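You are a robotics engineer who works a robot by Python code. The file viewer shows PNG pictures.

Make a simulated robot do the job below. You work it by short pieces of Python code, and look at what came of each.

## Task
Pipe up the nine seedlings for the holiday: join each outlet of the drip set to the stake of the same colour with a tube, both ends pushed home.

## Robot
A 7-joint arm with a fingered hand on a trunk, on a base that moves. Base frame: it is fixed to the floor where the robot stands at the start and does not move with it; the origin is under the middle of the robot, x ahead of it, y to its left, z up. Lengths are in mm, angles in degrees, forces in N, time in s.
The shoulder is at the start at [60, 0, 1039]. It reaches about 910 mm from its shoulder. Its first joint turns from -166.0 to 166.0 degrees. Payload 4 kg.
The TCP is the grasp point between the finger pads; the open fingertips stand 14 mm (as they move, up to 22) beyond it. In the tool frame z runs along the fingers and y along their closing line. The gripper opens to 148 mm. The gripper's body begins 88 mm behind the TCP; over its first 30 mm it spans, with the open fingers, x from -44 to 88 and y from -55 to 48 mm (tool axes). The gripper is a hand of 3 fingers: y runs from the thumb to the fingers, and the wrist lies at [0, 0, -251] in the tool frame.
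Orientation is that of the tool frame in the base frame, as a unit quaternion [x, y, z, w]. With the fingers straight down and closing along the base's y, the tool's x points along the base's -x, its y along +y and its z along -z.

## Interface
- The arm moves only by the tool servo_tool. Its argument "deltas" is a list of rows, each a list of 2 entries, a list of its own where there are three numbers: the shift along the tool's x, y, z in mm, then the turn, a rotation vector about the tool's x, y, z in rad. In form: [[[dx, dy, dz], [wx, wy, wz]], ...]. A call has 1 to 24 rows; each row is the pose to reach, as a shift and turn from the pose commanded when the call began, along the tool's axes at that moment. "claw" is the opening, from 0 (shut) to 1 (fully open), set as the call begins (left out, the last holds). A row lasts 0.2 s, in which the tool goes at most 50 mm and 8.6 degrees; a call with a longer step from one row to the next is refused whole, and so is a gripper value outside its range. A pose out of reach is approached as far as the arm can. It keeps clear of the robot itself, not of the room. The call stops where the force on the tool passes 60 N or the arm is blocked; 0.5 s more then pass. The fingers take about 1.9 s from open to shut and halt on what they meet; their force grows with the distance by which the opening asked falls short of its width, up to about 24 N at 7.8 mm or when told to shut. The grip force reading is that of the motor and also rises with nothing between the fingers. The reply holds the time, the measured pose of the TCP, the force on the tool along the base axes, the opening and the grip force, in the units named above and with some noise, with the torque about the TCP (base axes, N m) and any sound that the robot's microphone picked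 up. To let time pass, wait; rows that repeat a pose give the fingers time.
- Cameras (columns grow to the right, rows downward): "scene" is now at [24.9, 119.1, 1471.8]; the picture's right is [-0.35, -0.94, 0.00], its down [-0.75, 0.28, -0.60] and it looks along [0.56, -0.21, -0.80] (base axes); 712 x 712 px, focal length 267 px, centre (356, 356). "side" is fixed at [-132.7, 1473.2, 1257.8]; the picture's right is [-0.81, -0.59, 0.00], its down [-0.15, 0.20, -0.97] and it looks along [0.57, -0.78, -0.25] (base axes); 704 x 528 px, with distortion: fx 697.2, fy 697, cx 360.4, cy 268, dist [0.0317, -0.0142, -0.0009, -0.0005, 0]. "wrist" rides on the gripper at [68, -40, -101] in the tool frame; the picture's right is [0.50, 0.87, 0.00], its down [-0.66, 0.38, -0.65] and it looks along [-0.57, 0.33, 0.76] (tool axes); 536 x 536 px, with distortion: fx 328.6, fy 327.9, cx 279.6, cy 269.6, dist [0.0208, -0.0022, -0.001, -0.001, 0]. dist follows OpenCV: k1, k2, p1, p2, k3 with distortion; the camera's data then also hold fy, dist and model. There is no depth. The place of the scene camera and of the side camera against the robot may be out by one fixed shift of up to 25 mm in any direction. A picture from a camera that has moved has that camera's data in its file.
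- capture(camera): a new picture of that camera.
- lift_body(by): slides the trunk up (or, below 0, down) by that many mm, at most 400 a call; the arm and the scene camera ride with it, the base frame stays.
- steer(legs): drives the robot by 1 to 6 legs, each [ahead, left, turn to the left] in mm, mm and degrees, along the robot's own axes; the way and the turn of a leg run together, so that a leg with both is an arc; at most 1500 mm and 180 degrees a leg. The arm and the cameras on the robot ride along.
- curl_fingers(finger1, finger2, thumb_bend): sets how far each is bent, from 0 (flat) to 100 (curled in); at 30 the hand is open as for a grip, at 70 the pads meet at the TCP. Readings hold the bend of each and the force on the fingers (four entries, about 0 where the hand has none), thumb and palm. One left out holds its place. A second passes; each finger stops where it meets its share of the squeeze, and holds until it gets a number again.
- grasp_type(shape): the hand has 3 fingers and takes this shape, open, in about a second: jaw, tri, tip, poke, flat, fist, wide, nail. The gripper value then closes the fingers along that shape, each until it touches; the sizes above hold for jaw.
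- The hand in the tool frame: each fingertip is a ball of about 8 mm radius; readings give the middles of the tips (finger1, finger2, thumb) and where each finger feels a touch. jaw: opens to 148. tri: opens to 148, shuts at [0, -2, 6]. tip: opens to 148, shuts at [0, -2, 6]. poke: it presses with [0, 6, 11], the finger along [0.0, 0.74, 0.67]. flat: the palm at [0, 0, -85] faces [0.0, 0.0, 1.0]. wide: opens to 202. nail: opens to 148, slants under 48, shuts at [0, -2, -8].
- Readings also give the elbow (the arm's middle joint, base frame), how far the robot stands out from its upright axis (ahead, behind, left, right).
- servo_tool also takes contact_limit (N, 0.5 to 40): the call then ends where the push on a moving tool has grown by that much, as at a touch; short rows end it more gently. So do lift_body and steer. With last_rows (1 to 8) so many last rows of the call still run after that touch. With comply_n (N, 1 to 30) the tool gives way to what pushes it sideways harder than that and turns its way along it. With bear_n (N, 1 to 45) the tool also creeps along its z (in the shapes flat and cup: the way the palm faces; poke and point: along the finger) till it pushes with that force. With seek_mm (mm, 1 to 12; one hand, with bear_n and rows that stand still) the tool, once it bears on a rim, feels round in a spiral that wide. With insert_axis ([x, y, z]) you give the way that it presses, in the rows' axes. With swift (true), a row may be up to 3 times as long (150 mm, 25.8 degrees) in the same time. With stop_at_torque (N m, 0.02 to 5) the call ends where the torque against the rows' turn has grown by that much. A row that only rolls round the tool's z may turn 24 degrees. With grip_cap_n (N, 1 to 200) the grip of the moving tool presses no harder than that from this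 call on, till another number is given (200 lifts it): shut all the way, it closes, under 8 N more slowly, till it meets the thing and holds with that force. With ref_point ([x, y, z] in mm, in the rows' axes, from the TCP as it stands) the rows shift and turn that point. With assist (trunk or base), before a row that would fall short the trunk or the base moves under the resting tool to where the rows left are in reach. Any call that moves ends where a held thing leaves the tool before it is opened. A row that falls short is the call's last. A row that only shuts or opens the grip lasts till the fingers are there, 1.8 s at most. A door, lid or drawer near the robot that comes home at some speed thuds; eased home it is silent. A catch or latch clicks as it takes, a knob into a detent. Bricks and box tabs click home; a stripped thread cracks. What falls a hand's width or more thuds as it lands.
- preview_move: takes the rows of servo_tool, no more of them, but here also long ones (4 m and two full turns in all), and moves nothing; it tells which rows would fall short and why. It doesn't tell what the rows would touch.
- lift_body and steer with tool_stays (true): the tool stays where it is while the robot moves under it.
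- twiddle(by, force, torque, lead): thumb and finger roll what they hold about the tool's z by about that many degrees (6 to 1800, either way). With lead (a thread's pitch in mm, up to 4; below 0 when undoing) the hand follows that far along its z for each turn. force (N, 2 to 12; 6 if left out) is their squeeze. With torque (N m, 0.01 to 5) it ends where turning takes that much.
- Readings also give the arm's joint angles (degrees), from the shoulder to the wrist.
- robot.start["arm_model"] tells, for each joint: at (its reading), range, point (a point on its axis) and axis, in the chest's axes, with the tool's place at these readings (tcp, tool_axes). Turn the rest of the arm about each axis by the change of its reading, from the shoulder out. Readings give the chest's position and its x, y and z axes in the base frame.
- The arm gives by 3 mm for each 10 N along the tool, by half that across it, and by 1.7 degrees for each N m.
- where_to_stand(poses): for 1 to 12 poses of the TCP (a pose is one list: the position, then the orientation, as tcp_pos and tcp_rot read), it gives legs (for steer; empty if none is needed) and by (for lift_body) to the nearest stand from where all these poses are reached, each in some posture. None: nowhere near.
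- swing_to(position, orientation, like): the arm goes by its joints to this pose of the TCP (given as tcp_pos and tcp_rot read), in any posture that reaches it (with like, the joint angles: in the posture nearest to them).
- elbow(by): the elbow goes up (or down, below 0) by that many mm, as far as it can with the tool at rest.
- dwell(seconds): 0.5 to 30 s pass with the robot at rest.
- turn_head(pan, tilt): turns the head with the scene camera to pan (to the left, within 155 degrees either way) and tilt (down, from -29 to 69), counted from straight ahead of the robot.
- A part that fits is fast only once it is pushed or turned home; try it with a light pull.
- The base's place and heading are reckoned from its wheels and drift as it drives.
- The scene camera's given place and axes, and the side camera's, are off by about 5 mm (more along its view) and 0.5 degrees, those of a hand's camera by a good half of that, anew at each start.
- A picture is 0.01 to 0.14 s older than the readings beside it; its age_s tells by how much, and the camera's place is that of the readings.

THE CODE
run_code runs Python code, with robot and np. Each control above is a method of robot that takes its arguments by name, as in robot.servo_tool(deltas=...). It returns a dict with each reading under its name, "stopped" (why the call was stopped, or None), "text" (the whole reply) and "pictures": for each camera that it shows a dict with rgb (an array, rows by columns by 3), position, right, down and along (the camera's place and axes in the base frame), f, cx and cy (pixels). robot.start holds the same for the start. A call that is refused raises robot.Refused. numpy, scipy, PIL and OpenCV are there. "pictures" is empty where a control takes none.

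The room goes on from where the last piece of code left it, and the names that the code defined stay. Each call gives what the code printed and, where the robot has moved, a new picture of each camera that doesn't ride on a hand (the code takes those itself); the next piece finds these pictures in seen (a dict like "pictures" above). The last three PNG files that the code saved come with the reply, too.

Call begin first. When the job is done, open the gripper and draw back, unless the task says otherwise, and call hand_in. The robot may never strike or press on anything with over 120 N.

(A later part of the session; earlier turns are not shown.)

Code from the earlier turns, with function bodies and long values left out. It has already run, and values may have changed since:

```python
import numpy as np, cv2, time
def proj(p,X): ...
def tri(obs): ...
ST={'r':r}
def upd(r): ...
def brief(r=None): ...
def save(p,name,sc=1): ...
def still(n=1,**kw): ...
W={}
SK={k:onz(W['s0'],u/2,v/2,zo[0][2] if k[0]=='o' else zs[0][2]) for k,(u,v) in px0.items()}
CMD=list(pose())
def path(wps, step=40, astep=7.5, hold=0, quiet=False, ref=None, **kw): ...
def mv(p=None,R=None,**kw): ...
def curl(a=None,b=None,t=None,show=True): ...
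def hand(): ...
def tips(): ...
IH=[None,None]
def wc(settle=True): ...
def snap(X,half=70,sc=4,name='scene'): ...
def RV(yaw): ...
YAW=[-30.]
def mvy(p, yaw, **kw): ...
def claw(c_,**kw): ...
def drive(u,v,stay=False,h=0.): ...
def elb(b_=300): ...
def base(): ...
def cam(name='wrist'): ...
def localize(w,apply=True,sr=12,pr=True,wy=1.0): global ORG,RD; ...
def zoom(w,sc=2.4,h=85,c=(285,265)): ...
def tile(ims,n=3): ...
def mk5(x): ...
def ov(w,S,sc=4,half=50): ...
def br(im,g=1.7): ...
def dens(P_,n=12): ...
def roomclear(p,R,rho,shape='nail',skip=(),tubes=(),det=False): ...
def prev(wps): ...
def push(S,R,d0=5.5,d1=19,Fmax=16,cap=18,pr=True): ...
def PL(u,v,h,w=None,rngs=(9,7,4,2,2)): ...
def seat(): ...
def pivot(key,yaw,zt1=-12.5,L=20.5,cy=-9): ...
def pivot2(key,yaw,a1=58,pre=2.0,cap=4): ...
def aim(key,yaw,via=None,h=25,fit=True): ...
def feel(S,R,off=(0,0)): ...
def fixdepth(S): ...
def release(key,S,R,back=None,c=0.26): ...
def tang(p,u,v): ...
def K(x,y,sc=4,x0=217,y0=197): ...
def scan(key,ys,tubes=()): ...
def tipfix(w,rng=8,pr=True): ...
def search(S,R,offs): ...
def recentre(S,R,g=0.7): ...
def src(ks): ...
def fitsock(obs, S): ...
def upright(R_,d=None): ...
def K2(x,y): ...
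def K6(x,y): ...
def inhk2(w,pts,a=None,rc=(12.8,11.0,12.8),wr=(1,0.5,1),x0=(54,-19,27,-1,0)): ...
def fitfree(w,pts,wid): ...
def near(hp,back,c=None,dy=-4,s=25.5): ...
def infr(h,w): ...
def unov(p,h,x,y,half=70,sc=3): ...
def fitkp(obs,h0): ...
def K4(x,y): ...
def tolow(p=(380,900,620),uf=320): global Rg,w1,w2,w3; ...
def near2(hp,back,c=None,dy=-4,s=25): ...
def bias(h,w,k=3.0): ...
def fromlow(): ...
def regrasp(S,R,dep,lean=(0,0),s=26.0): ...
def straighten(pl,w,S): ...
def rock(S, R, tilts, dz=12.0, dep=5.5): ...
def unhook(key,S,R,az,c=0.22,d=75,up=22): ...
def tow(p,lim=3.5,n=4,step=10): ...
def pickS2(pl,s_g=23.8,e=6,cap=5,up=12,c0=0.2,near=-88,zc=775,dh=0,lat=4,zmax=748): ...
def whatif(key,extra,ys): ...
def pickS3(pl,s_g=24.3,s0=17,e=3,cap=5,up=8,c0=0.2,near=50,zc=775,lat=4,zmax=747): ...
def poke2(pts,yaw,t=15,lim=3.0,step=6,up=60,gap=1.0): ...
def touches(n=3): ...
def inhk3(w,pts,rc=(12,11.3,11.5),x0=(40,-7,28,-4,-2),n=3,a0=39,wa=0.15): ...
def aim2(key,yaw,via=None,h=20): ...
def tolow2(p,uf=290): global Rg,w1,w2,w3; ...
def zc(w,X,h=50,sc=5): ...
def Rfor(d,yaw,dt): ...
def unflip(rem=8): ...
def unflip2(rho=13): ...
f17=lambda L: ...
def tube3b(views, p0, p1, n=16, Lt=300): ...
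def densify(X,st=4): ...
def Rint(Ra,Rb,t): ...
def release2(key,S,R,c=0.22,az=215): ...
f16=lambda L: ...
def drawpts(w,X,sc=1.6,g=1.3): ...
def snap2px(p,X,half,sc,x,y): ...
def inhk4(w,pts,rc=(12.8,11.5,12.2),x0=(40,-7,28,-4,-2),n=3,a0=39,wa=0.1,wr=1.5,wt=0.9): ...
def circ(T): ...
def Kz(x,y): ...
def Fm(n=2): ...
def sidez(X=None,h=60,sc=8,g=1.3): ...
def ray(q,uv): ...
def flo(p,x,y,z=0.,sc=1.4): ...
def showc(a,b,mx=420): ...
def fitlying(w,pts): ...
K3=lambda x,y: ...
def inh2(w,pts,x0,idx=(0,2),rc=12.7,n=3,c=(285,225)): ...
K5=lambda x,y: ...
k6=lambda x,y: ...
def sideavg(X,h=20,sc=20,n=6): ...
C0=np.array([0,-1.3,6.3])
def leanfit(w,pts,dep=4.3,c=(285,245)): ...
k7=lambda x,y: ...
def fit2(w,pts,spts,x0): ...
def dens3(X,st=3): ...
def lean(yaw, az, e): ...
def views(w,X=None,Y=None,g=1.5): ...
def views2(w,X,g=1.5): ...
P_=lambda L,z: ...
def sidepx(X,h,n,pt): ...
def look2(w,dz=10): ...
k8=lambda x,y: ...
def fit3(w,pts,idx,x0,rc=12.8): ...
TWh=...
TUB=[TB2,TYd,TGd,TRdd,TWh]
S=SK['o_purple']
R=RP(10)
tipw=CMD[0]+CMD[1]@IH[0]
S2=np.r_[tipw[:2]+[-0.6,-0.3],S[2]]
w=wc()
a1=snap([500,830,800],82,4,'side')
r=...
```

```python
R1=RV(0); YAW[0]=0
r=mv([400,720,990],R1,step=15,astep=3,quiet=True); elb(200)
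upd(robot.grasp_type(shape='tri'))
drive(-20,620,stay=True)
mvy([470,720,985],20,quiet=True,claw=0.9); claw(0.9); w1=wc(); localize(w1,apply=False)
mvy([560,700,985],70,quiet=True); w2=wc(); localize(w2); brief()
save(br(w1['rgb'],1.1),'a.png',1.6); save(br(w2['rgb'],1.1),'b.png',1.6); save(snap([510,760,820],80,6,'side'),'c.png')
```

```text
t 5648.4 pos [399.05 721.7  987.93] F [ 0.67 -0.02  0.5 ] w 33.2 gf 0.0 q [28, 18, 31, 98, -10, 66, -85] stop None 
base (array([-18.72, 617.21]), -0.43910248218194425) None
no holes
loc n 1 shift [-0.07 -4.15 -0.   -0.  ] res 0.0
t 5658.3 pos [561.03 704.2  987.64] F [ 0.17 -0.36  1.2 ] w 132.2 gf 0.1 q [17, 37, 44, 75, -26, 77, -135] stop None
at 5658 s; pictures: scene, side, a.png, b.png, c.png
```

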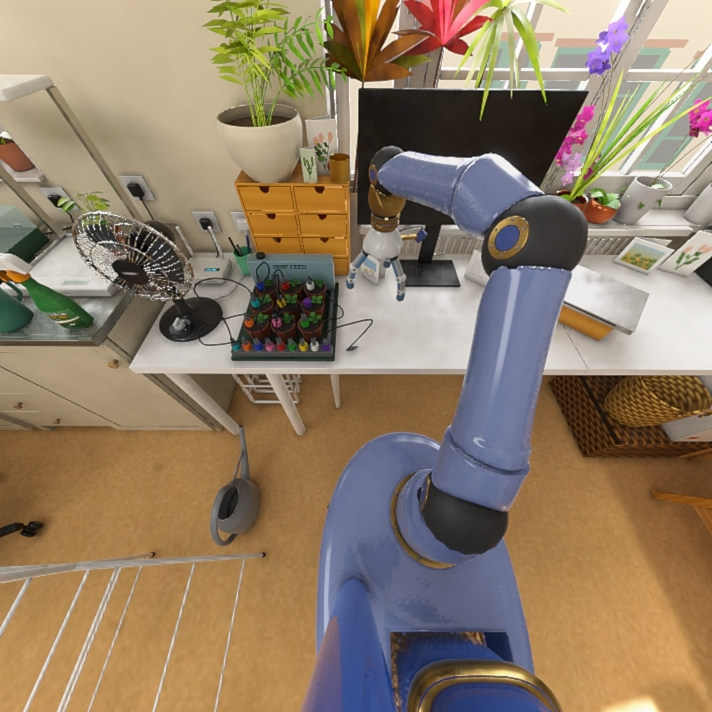

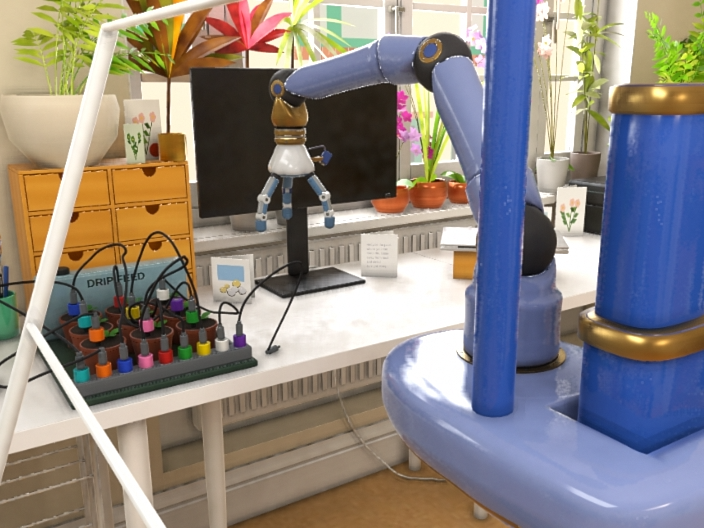

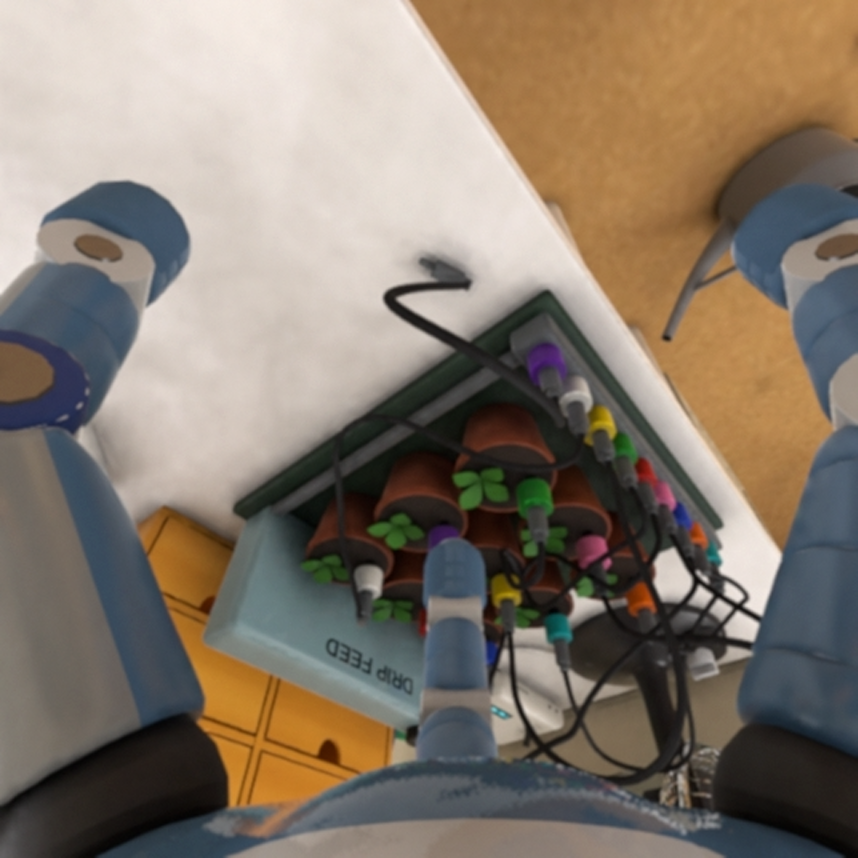

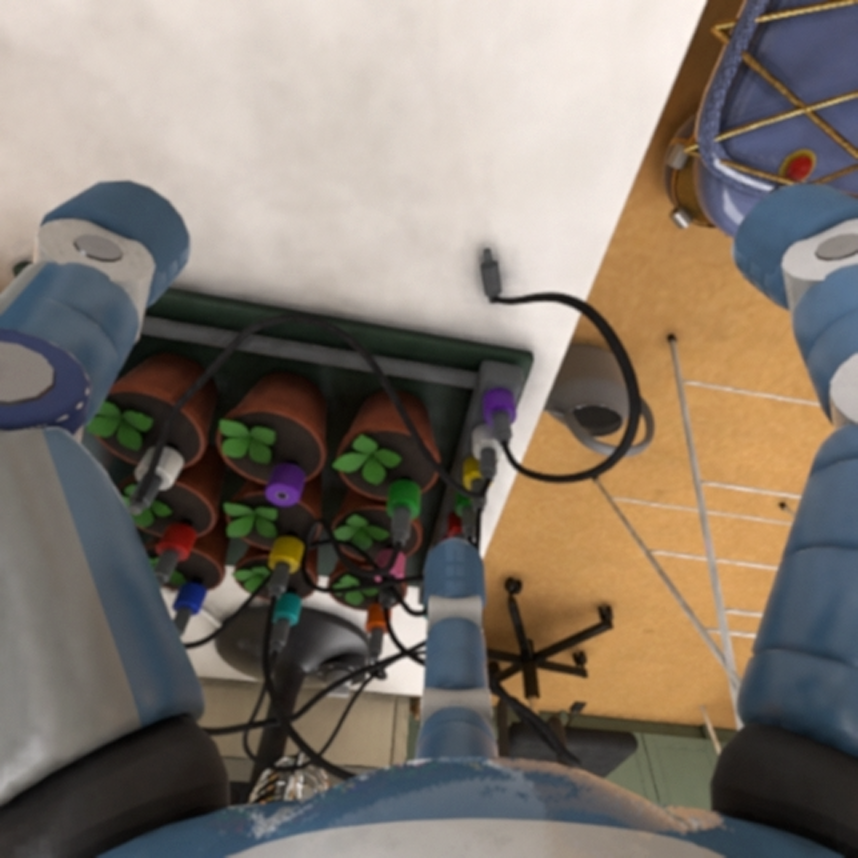

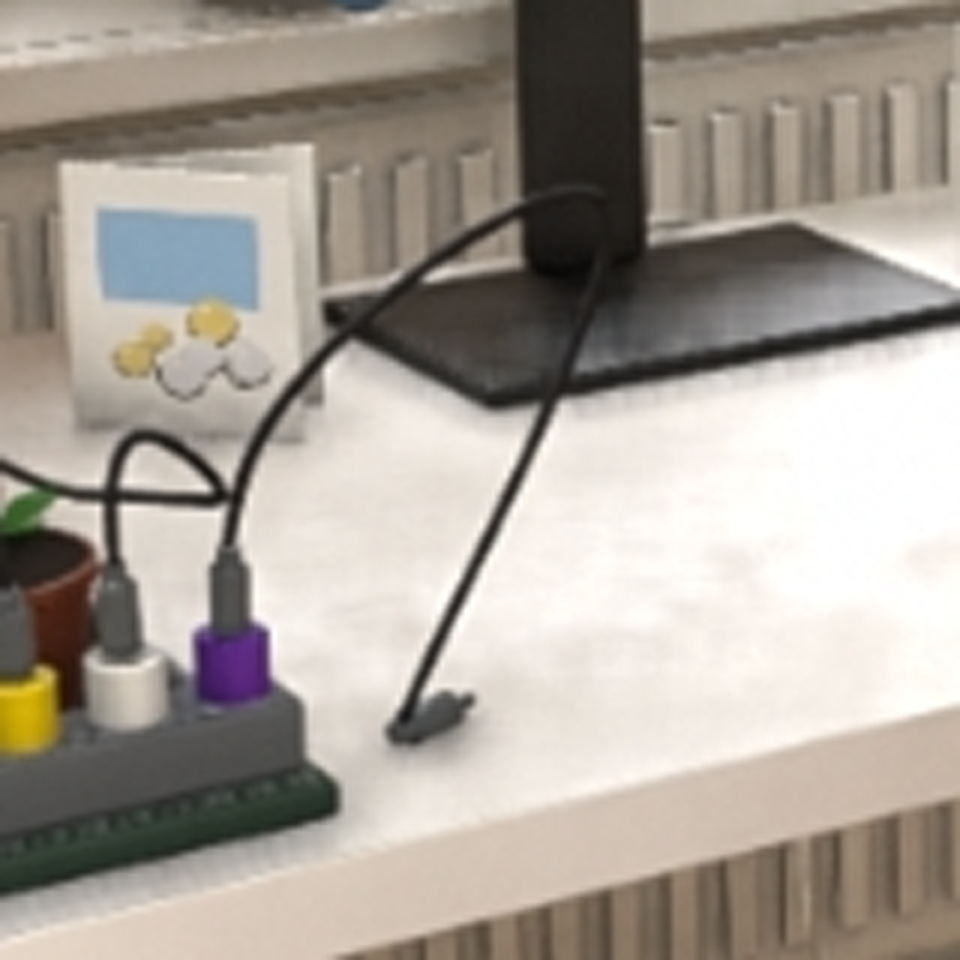

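```python
sh=np.array([0.07,4.15,0]); wA=dict(w1); wA['position']=w1['position']+sh; wB=dict(w2); wB['position']=w2['position']+sh
f_=lambda L:[(np.array(p)+.5)/1.6-.5 for p in L]
LA=f_([(556,398),(562,415),(555,408),(520,383),(470,352),(420,324),(393,305),(389,296),(400,289),(430,286),(466,286)])
LB=f_([(504,440),(515,465),(545,478),(590,473),(625,447),(636,408),(625,360),(595,315),(555,297),(520,299),(496,299)])
bt=tri([(wA,*f_([(466,284)])[0]),(wB,*f_([(495,297)])[0])]); tp=tri([(wA,*f_([(422,261)])[0]),(wB,*f_([(487,250)])[0])]); ob=tri([(wA,*f_([(556,397)])[0]),(wB,*f_([(504,438)])[0])]); print(bt,tp,ob)
ps=cam('side'); c_=proj(ps,np.array([510,760,820.])); x0=int(c_[0]-80); y0=int(c_[1]-80)
offs=proj(ps,np.array([499.5,853.5,822]))-((np.array([230,548])+.5)/6-.5+[x0,y0]); print(offs)
LS=[(np.array(p)+.5)/6-.5+[x0,y0]+offs for p in [(230,548),(240,470),(290,390),(360,315),(450,245),(530,203),(580,190),(606,215),(598,275),(555,400),(500,515),(450,620),(405,720)]]
TP=tube3b([(wB,LB),(ps,LS)],np.array([499.5,853.5,822]),bt[0],n=18); print(TP.round(0))
save(tile([drawpts(wA,TP,1.2,1.1),drawpts(wB,TP,1.2,1.1)],2),'a.png')
```

```text
(array([515.76, 791.39, 742.82]), [0.5, 0.5]) (array([528.83, 760.15, 740.97]), [0.6, 0.6]) (array([498.05, 857.59, 818.23]), [1.5, 1.5])
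[ 0.21 -0.87]
res 2.8672836036534197 len 377.87225247929143
[[499. 854. 822.]
 [495. 852. 844.]
 [489. 842. 862.]
 [485. 830. 878.]
 [484. 814. 892.]
 [479. 799. 904.]
 [479. 780. 915.]
 [477. 761. 922.]
 [482. 741. 924.]
 [485. 731. 905.]
 [477. 740. 888.]
 [476. 744. 870.]
 [477. 747. 852.]
 [495. 744. 833.]
 [505. 756. 810.]
 [509. 769. 787.]
 [512. 780. 765.]
 [515. 791. 744.]]
at 5658 s; pictures: a.png
```

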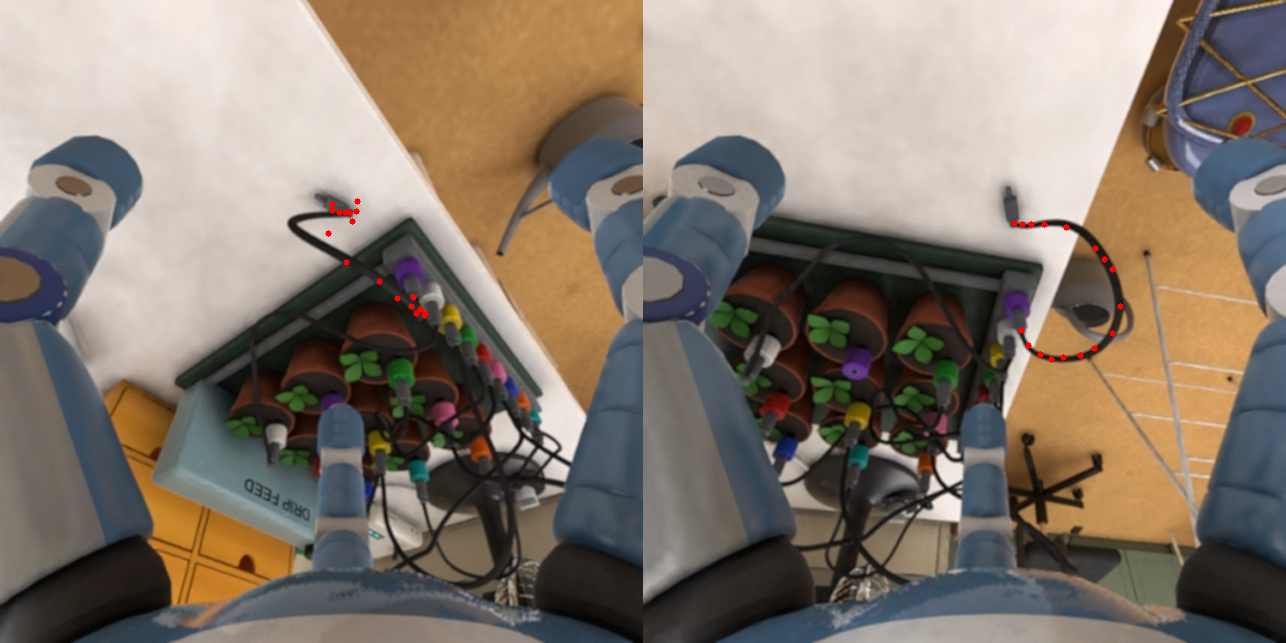

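```python
offs=proj(ps,ob[0]+[0,0,2])-((np.array([230,548])+.5)/6-.5+[x0,y0]); print(offs)
LS=[(np.array(p)+.5)/6-.5+[x0,y0]+offs for p in [(230,548),(240,470),(290,390),(360,315),(450,245),(530,203),(580,190),(606,215),(598,275),(555,400),(500,515),(450,620),(405,720)]]
DA=np.array(dens(LA,30)); DB=np.array(dens(LB,30)); TP=[]
for p in np.array(dens(LS,3)):
    o,d=ray(ps,*p); d0=np.linalg.norm(np.array([500,790,850])-o); X=o+np.arange(d0-90,d0+90,0.5)[:,None]*d
    e=np.linalg.norm(proj(wA,X)[:,None]-DA[None],axis=2).min(1)**2+np.linalg.norm(proj(wB,X)[:,None]-DB[None],axis=2).min(1)**2
    TP.append(np.r_[X[e.argmin()],np.sqrt(e.min())])
TP=np.array(TP); print(TP[::2].round(0)); TP=TP[:,:3]
save(tile([drawpts(wA,TP,1.2,1.1),drawpts(wB,TP,1.2,1.1)],2),'a.png')
```

```text
[-1.47  0.64]
[[497. 858. 820.   1.]
 [496. 855. 837.   1.]
 [494. 849. 854.   3.]
 [491. 838. 870.   6.]
 [485. 824. 885.   4.]
 [480. 808. 899.   4.]
 [477. 789. 911.   3.]
 [476. 770. 918.   1.]
 [478. 754. 921.   1.]
 [482. 740. 921.   1.]
 [488. 731. 913.   3.]
 [497. 725. 901.   4.]
 [505. 723. 885.   2.]
 [511. 731. 857.   2.]
 [510. 745. 833.   1.]
 [512. 758. 808.   1.]
 [514. 770. 786.   1.]
 [515. 781. 764.   0.]
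 [516. 793. 743.   1.]]
at 5658 s; pictures: a.png
```

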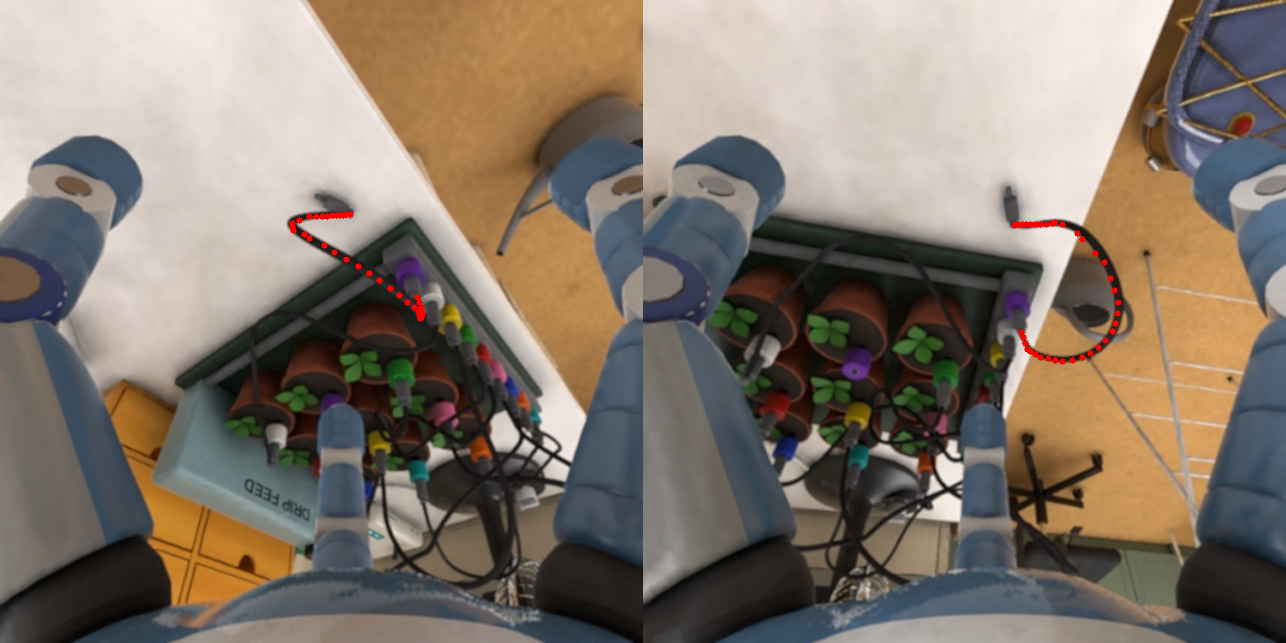

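```python
S=SK['s_purple']
for y_ in (40,55,70,85,100,115,130):
    R=RV(y_); print(y_,[roomclear(S+[0,0,h_]-R@C0,R,(10,10,10),'tri',('s_purple',),TUB) for h_ in (45,33,15)],roomclear(S+[0,0,33]-R@C0,R,(24,24,24),'tri',('s_purple',),TUB))
TPd=dens3(np.r_[TP[::2],[bt[0]]],4)
G=np.array([514.3,774,778.])
for yaw,az,e in ((0,270,55),(0,270,60),(0,280,58),(10,280,58),(-5,265,58)):
    R=lean(yaw,az,e); p=G-R@C0; u_=R.T@np.array([-0.06,-0.46,0.885])
    print(yaw,az,e,roomclear(p,R,(26,26,26),'tri',(),[TPd]),roomclear(p,R,(26,26,26),'tri',(),[TWh]),'phi',np.degrees(np.arctan2(u_[1],u_[0])).round(),'ang',np.degrees(np.arccos(-u_[2])).round())
R=lean(0,270,58); prev([([515,690,900],RV(0)),([515,700,830],lean(0,270,30)),([515,720,800],R),(G-R@C0,R)])
```

```text
40 [(25.0, 'tube2', 5), (19.7, 'tube2', 6), (13.1, 'tube2', 8)] (13.4, 'tube2', 5)
55 [(22.5, 'tube1', 21), (23.3, 'tube1', 22), (20.0, 'tube2', 18)] (17.5, 'tube1', 21)
70 [(19.8, 'tube1', 21), (20.8, 'tube1', 22), (14.4, 'tube2', 19)] (15.0, 'tube1', 21)
85 [(21.0, 'tube1', 23), (18.4, 'tube2', 18), (9.2, 'tube2', 19)] (10.2, 'tube2', 16)
100 [(23.3, 'tube2', 16), (15.1, 'tube2', 18), (5.5, 'tube2', 19)] (6.3, 'tube2', 16)
115 [(21.4, 'tube2', 18), (13.6, 'tube2', 18), (3.4, 'tube2', 20)] (4.3, 'tube2', 17)
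130 [(21.0, 'tube2', 18), (14.0, 'tube2', 19), (3.8, 'tube2', 21)] (4.0, 'tube2', 18)
0 270 55 (5.3, 'tube0', 46) (12.9, 'slab', 26) phi 83.0 ang 28.0
0 270 60 (9.4, 'slab', 31) (9.4, 'slab', 31) phi 84.0 ang 33.0
0 280 58 (10.4, 'tube0', 26) (11.3, 'slab', 31) phi 65.0 ang 32.0
10 280 58 (9.9, 'tube0', 26) (10.8, 'slab', 31) phi 75.0 ang 32.0
-5 265 58 (9.5, 'tube0', 46) (10.8, 'slab', 31) phi 88.0 ang 30.0
every row is in reach
fingertips at the last pose, as now bent (base frame): [[715.0, 528.0, 810.0], [832.0, 473.0, 810.0], [748.0, 447.0, 716.0]]
at 5658 s; pictures: scene, side
```

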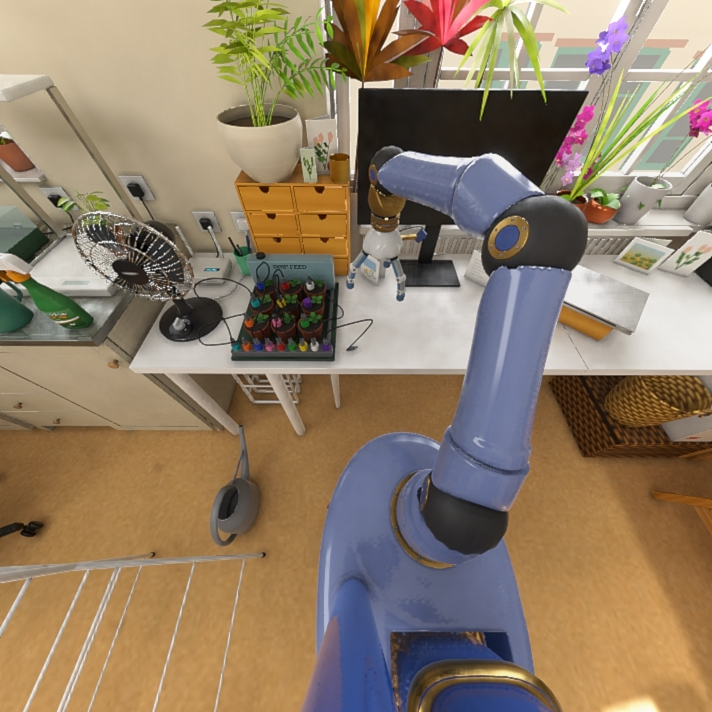

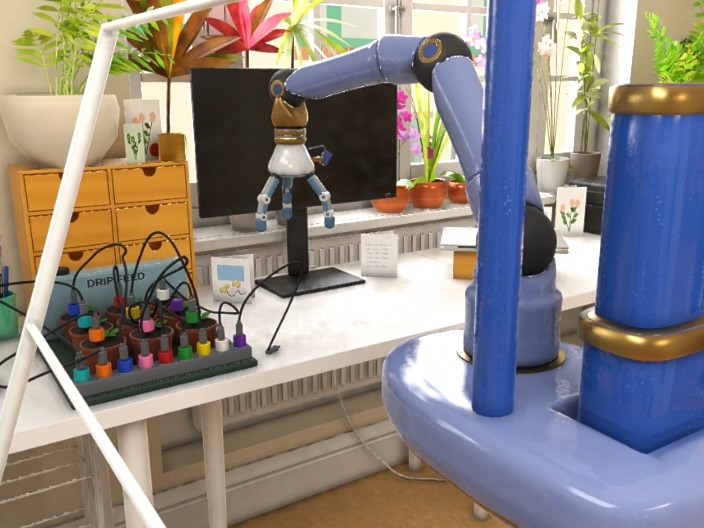

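```python
brief(); print(base()); print(TP)
w=wc()
save(tile([drawpts(w,TP,1.4),cv2.resize(br(snap(np.array([520,770,800.]),80,5,'scene'),1.5),(750,750))],2),'a.png')
save(br(cam('side')['rgb'],1.2),'b.png',2)
save(br(cam('scene')['rgb'],1.3),'c.png',1.5)
```

```text
t 5658.3 pos [561.03 704.2  987.64] F [ 0.17 -0.36  1.2 ] w 132.2 gf 0.1 q [17, 37, 44, 75, -26, 77, -135] stop None 
(array([-18.65, 621.35]), -0.43877342518960916)
[[497.47 857.84 820.43]
 [496.6  856.65 828.92]
 [495.68 855.48 837.39]
 [495.15 854.15 845.71]
 [494.31 848.58 853.53]
 [492.52 843.4  861.67]
 [491.11 838.07 869.68]
 [487.79 831.39 877.39]
 [485.28 824.37 884.84]
 [483.13 817.18 892.17]
 [479.92 808.27 898.95]
 [477.93 798.77 905.37]
 [477.14 788.66 911.46]
 [476.54 779.65 914.72]
 [476.31 770.42 917.9 ]
 [476.87 760.72 920.87]
 [478.2  754.17 921.04]
 [479.92 747.38 921.11]
 [482.03 740.33 921.07]
 [485.37 735.58 916.99]
 [488.25 731.04 913.  ]
 [493.24 725.35 908.37]
 [496.6  724.75 900.93]
 [503.34 722.35 892.43]
 [504.92 722.71 885.42]
 [510.11 725.69 870.65]
 [510.9  731.   857.19]
 [509.01 737.72 844.62]
 [509.57 744.57 832.62]
 [510.86 751.05 820.36]
 [511.61 757.81 808.29]
 [512.29 763.95 797.27]
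 [513.72 769.73 785.96]
 [514.63 775.77 774.84]
 [515.36 781.27 764.23]
 [516.01 786.81 753.66]
 [515.72 792.79 743.48]]
at 5659 s; pictures: scene, side, a.png, b.png, c.png
```

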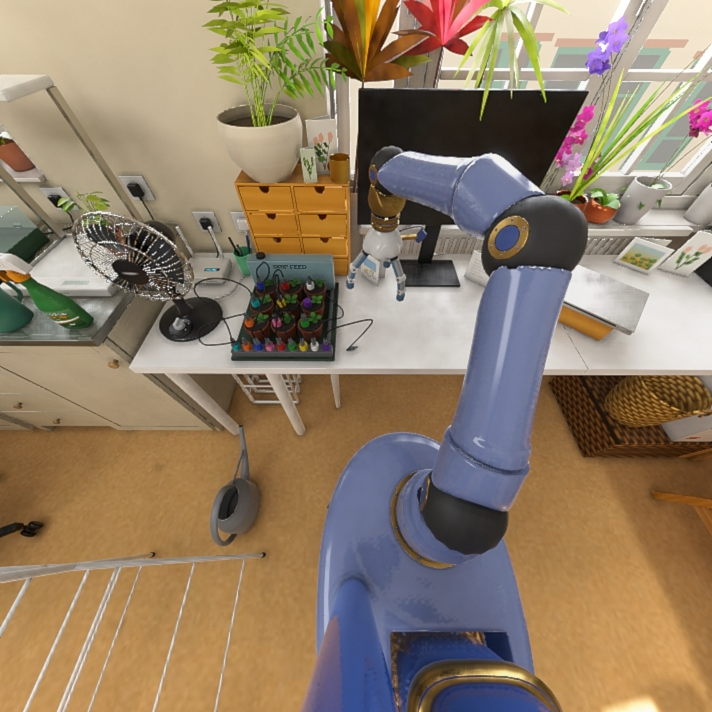

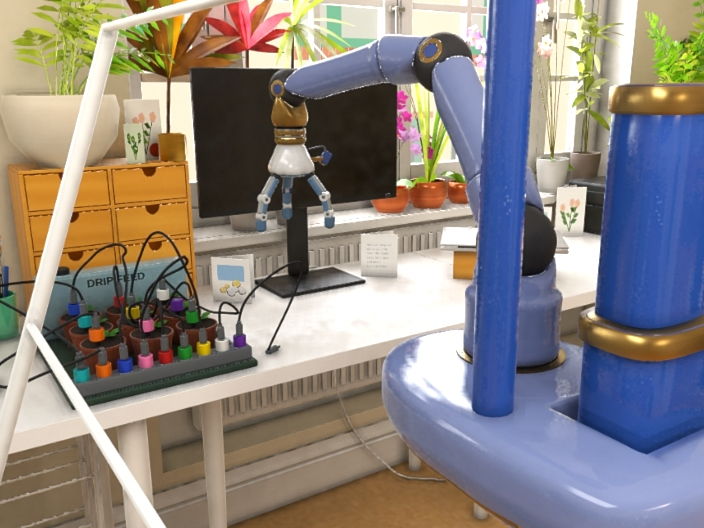

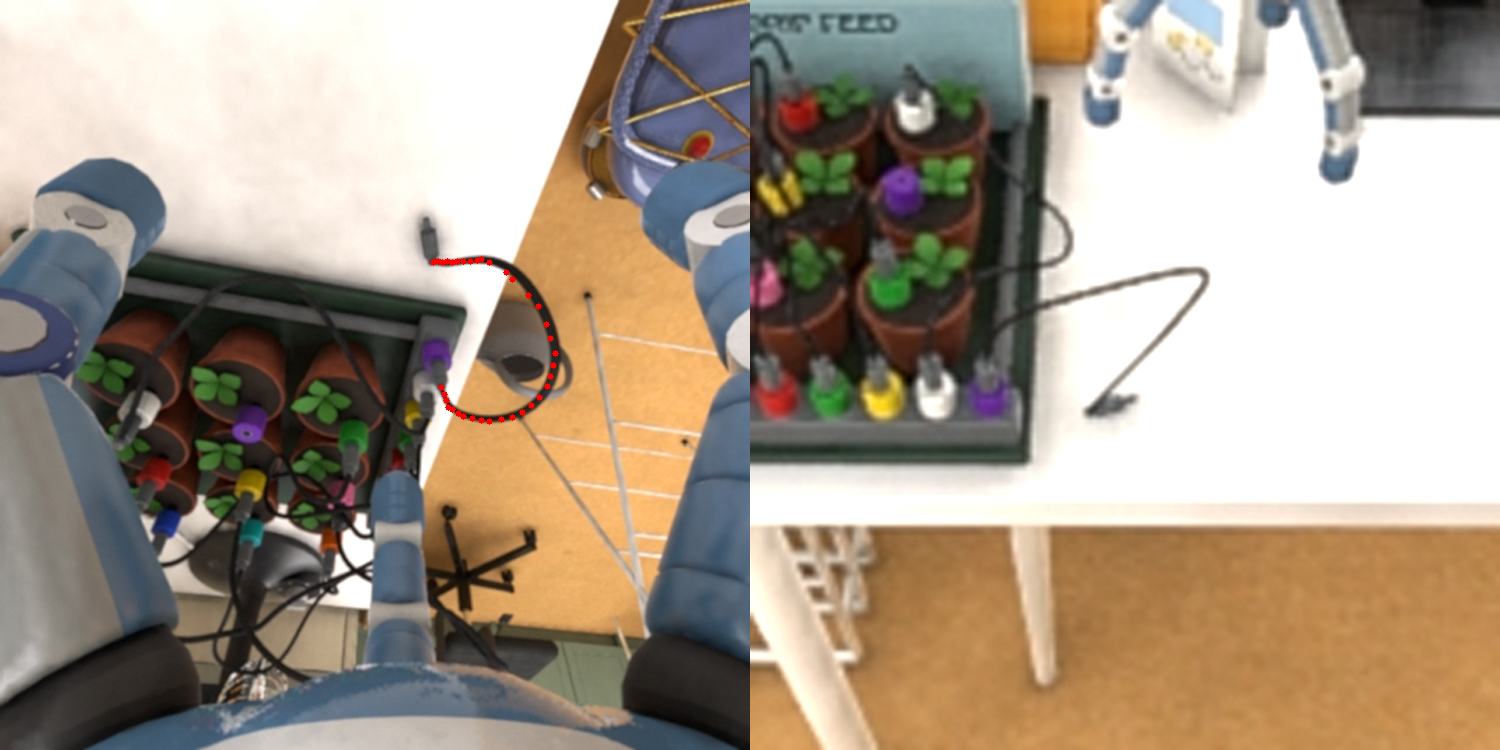

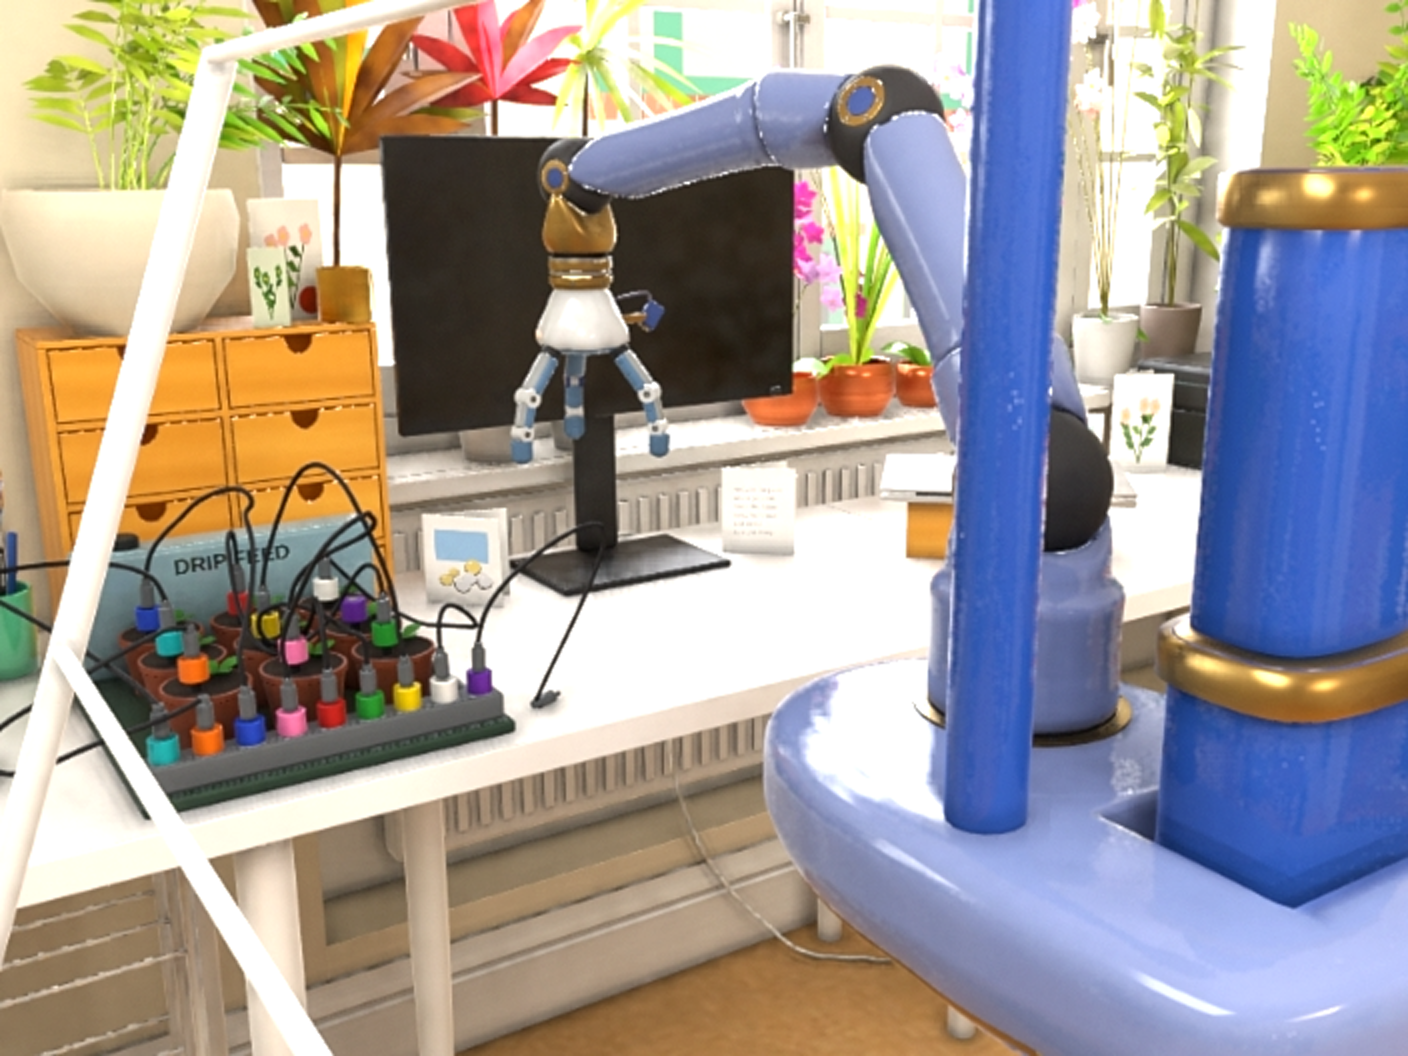

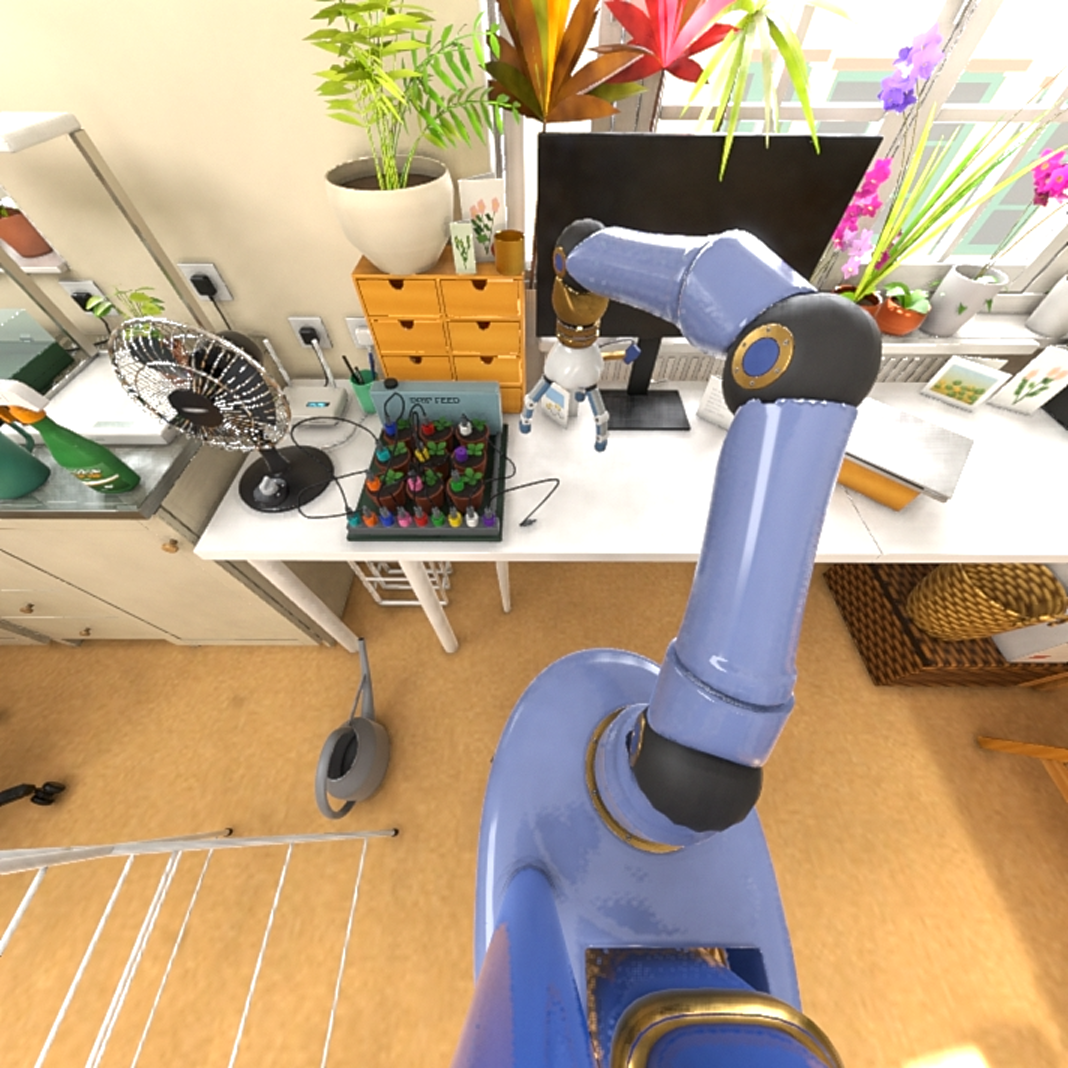

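```python
claw(0.2,grip_cap_n=200); still(6)
r=mvy([535,640,950],0,step=25)
if not r['stopped']:
    r=path([((515,660,850),lean(0,270,30)),((514,700,800),lean(0,270,58))],ref=C0,step=15,contact_limit=4)
hand(); w=wc(); W['a']=w
G=np.array([514.0,771.5,783.])
save(tile([drawpts(w,TP[24:],1.4),cv2.resize(sidez(np.array([514,740,800.]),75,8),(750,750))],2),'a.png')
```

```text
t 5665.6 pos [535.05 639.83 950.24] F [ 0.18 -0.14  0.  ] w 29.1 gf 0.1 q [17, 30, 28, 88, -15, 65, -77] stop None 
t 5672.7 pos [514.08 696.26 803.74] F [-0.31 -0.04  0.2 ] w 29.1 gf 0.1 q [49, 67, 48, 95, 14, 51, -118] stop None 
  tips [[18.2, 11.1, 6.0], [-19.7, 10.8, 6.2], [0.4, -23.0, 6.8]] ff [0.0, 0.0, 0.0, 0.1, 0.0, 0.0] gf 0.1 touch None F [-0.31 -0.04  0.2 ]
at 5673 s; pictures: scene, side, a.png
```

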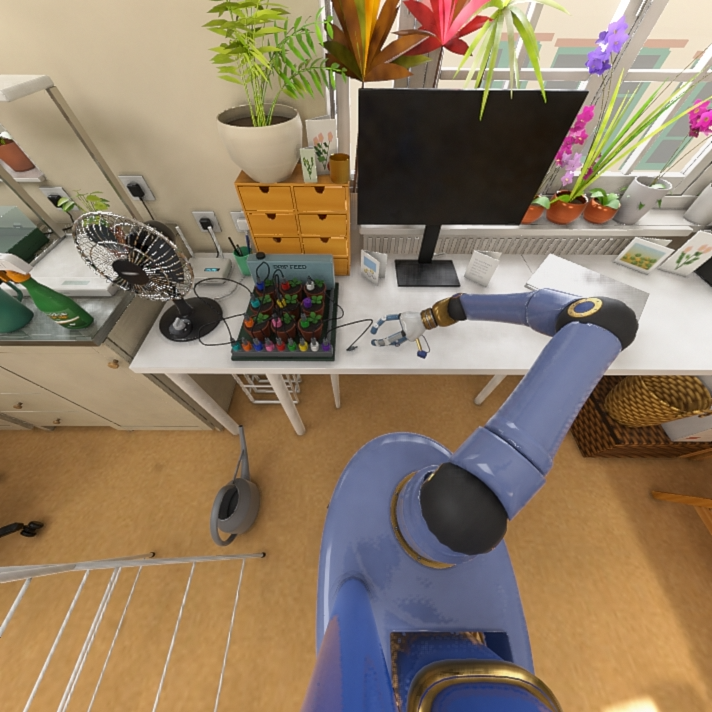

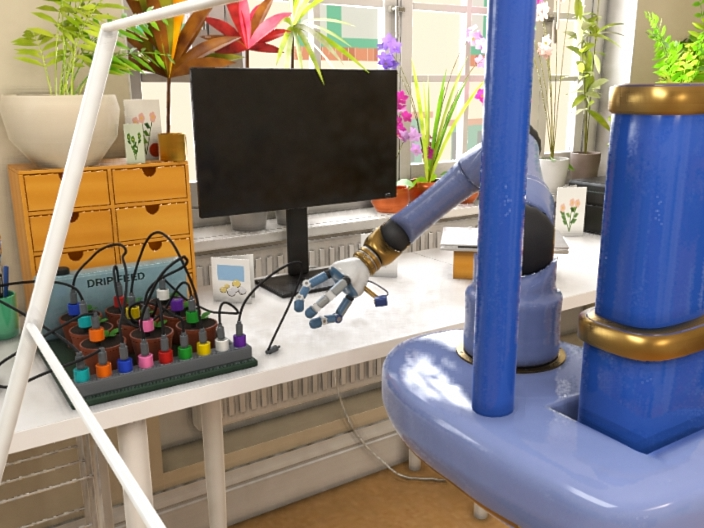

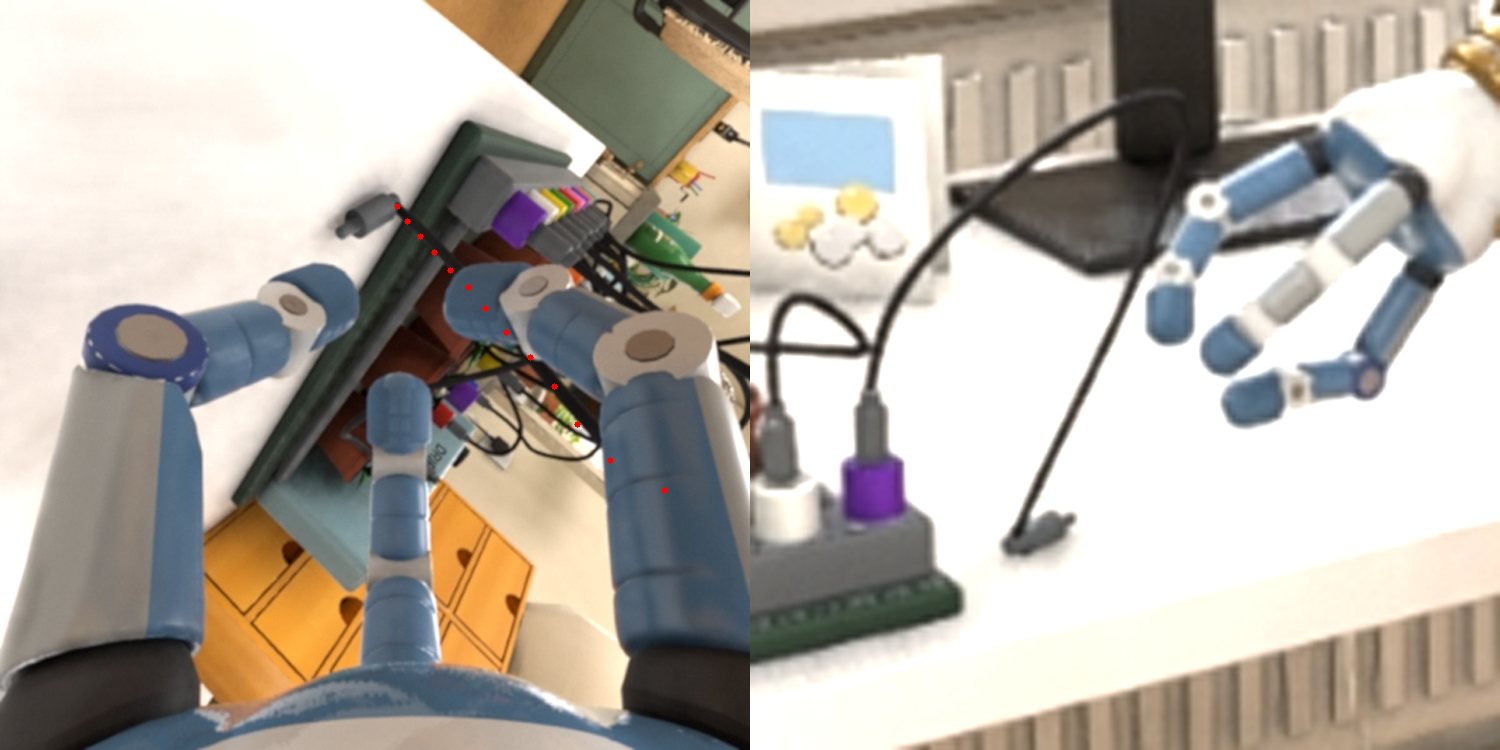

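```python
R=lean(0,270,58)
r=path([((514,740,788),R)],ref=C0,step=8,contact_limit=2.5)
w1=wc()
if not r['stopped']:
    r=path([(G,R)],ref=C0,step=5,contact_limit=2.0)
hand(); w=wc()
save(tile([drawpts(w1,TP[24:],1.1),drawpts(w,TP[24:],1.1),cv2.resize(sidez(np.array([514,760,790.]),60,8),(590,590))],3),'a.png')
```

```text
t 5675.3 pos [513.01 735.83 790.54] F [-0.72 -0.34 -0.2 ] w 29.1 gf 0.0 q [46, 69, 49, 97, 15, 45, -118] stop None 
t 5677.6 pos [516.05 768.05 786.54] F [-0.46 -0.44  0.8 ] w 29.1 gf 0.0 q [42, 70, 50, 97, 16, 42, -117] stop None 
  tips [[18.2, 11.1, 6.0], [-19.7, 10.8, 6.2], [0.4, -23.0, 6.8]] ff [0.0, 0.1, 0.1, 0.1, 0.0, 0.1] gf 0.0 touch None F [-0.46 -0.44  0.8 ]
at 5678 s; pictures: scene, side, a.png
```

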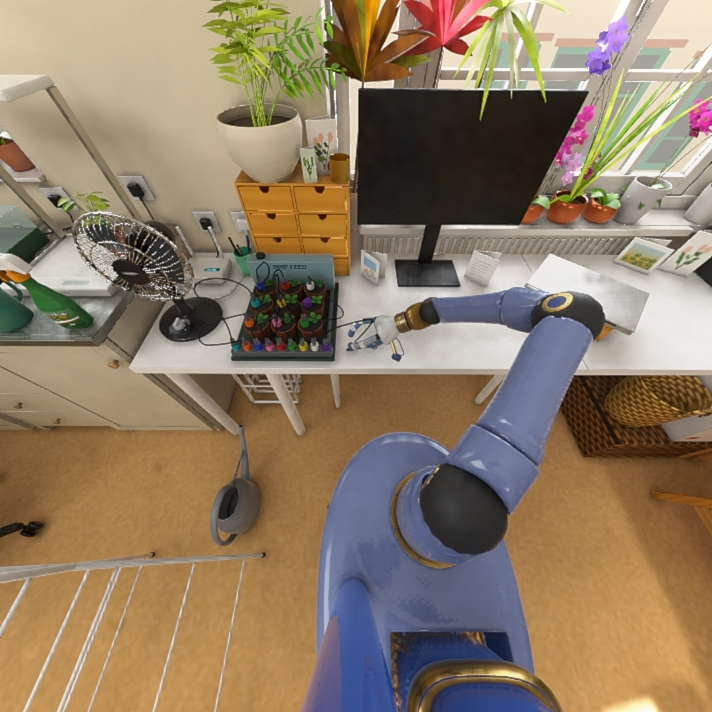

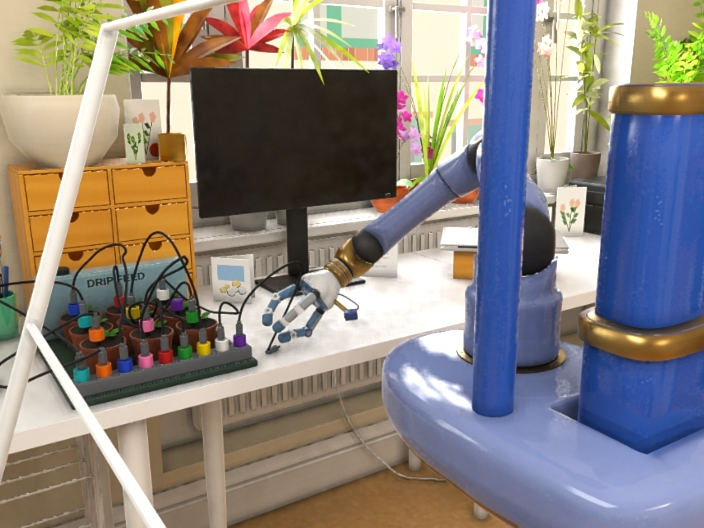

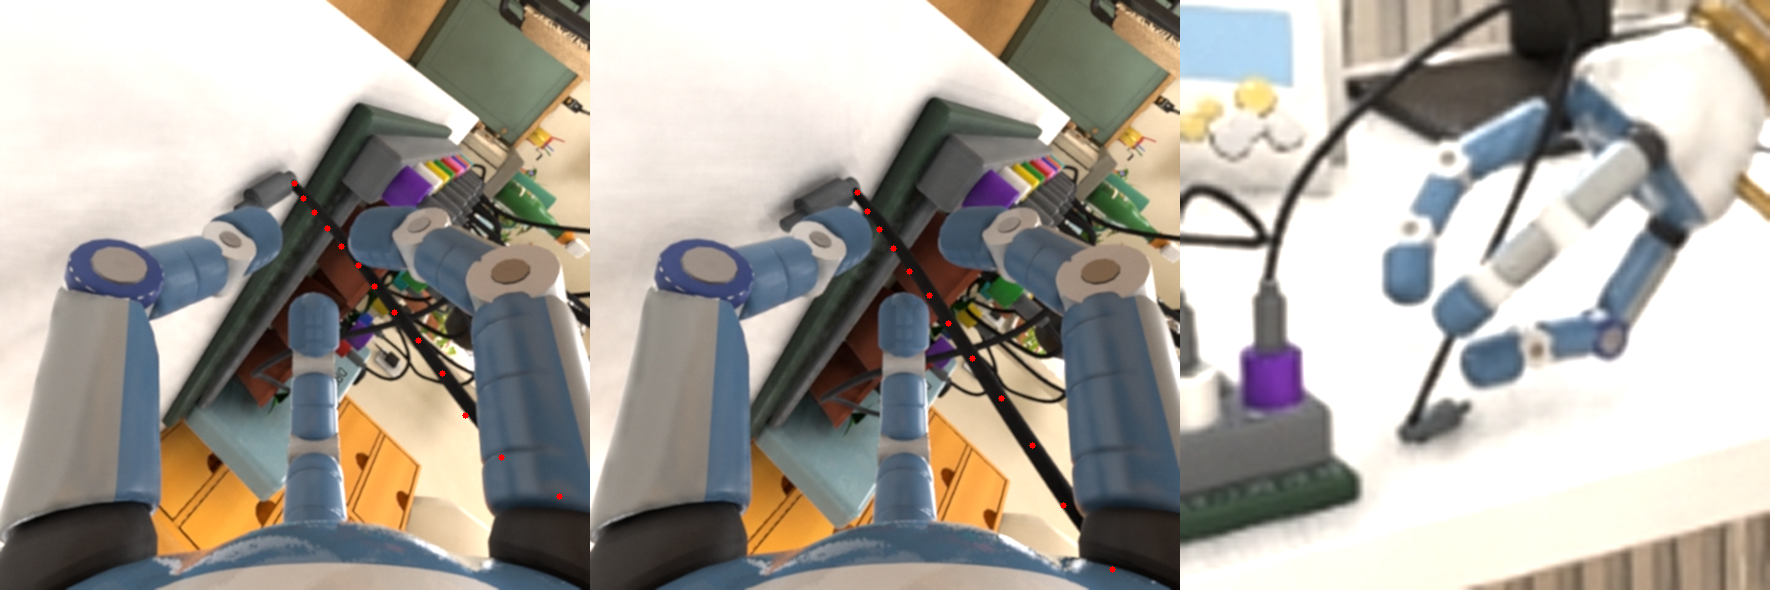

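```python
print(ST['r'].get('finger bends'), [k for k in ST['r'].keys()])
ims=[]
for c_ in (66,68,69.2):
    curl(c_,c_,c_); print(circ(tips())); ims.append(br(zoom(cam('wrist'),3,85),1.4))
save(tile(ims,3),'a.png')
```

```text
None ['stopped', 'text', 'time_s', 'tcp_pos', 'tcp_rot', 'contact_force', 'mean force', 'moment', 'gripper_width', 'gripper_force', 'shape', 'bend', 'finger forces', 'fingertips', 'joint angles', 'elbow', 'trunk travel left (down, up)', 'robot x, y, heading', 'stands out', 'chest position', 'chest axes', 'head pan, tilt', 'pictures']
  tips [[12.5, 8.3, 6.0], [-12.5, 8.8, 5.9], [-0.8, -16.0, 5.6]] ff [0.0, 0.1, 0.1, 0.1, 0.0, 0.0] gf 0.1 touch None F [ 0.76 -0.2   0.1 ]
(array([-0.18, -0.55,  5.83]), 15.463804217813333)
  tips [[9.8, 6.5, 6.1], [-10.3, 5.8, 6.7], [-0.2, -11.6, 5.9]] ff [0.0, 0.1, 0.1, 0.1, 0.0, 0.1] gf 0.0 touch None F [ 0.15  0.62 -0.5 ]
(array([-0.04,  0.12,  6.23]), 11.72520203551399)
  tips [[9.2, 6.8, 5.6], [-8.7, 5.1, 5.2], [0.6, -11.0, 6.7]] ff [0.0, 0.1, 0.1, 0.0, 0.0, 0.0] gf 0.1 touch None F [ 0.7  -0.78  0.2 ]
(array([ 0.83, -0.13,  5.83]), 10.869917310208262)
at 5681 s; pictures: scene, side, a.png
```

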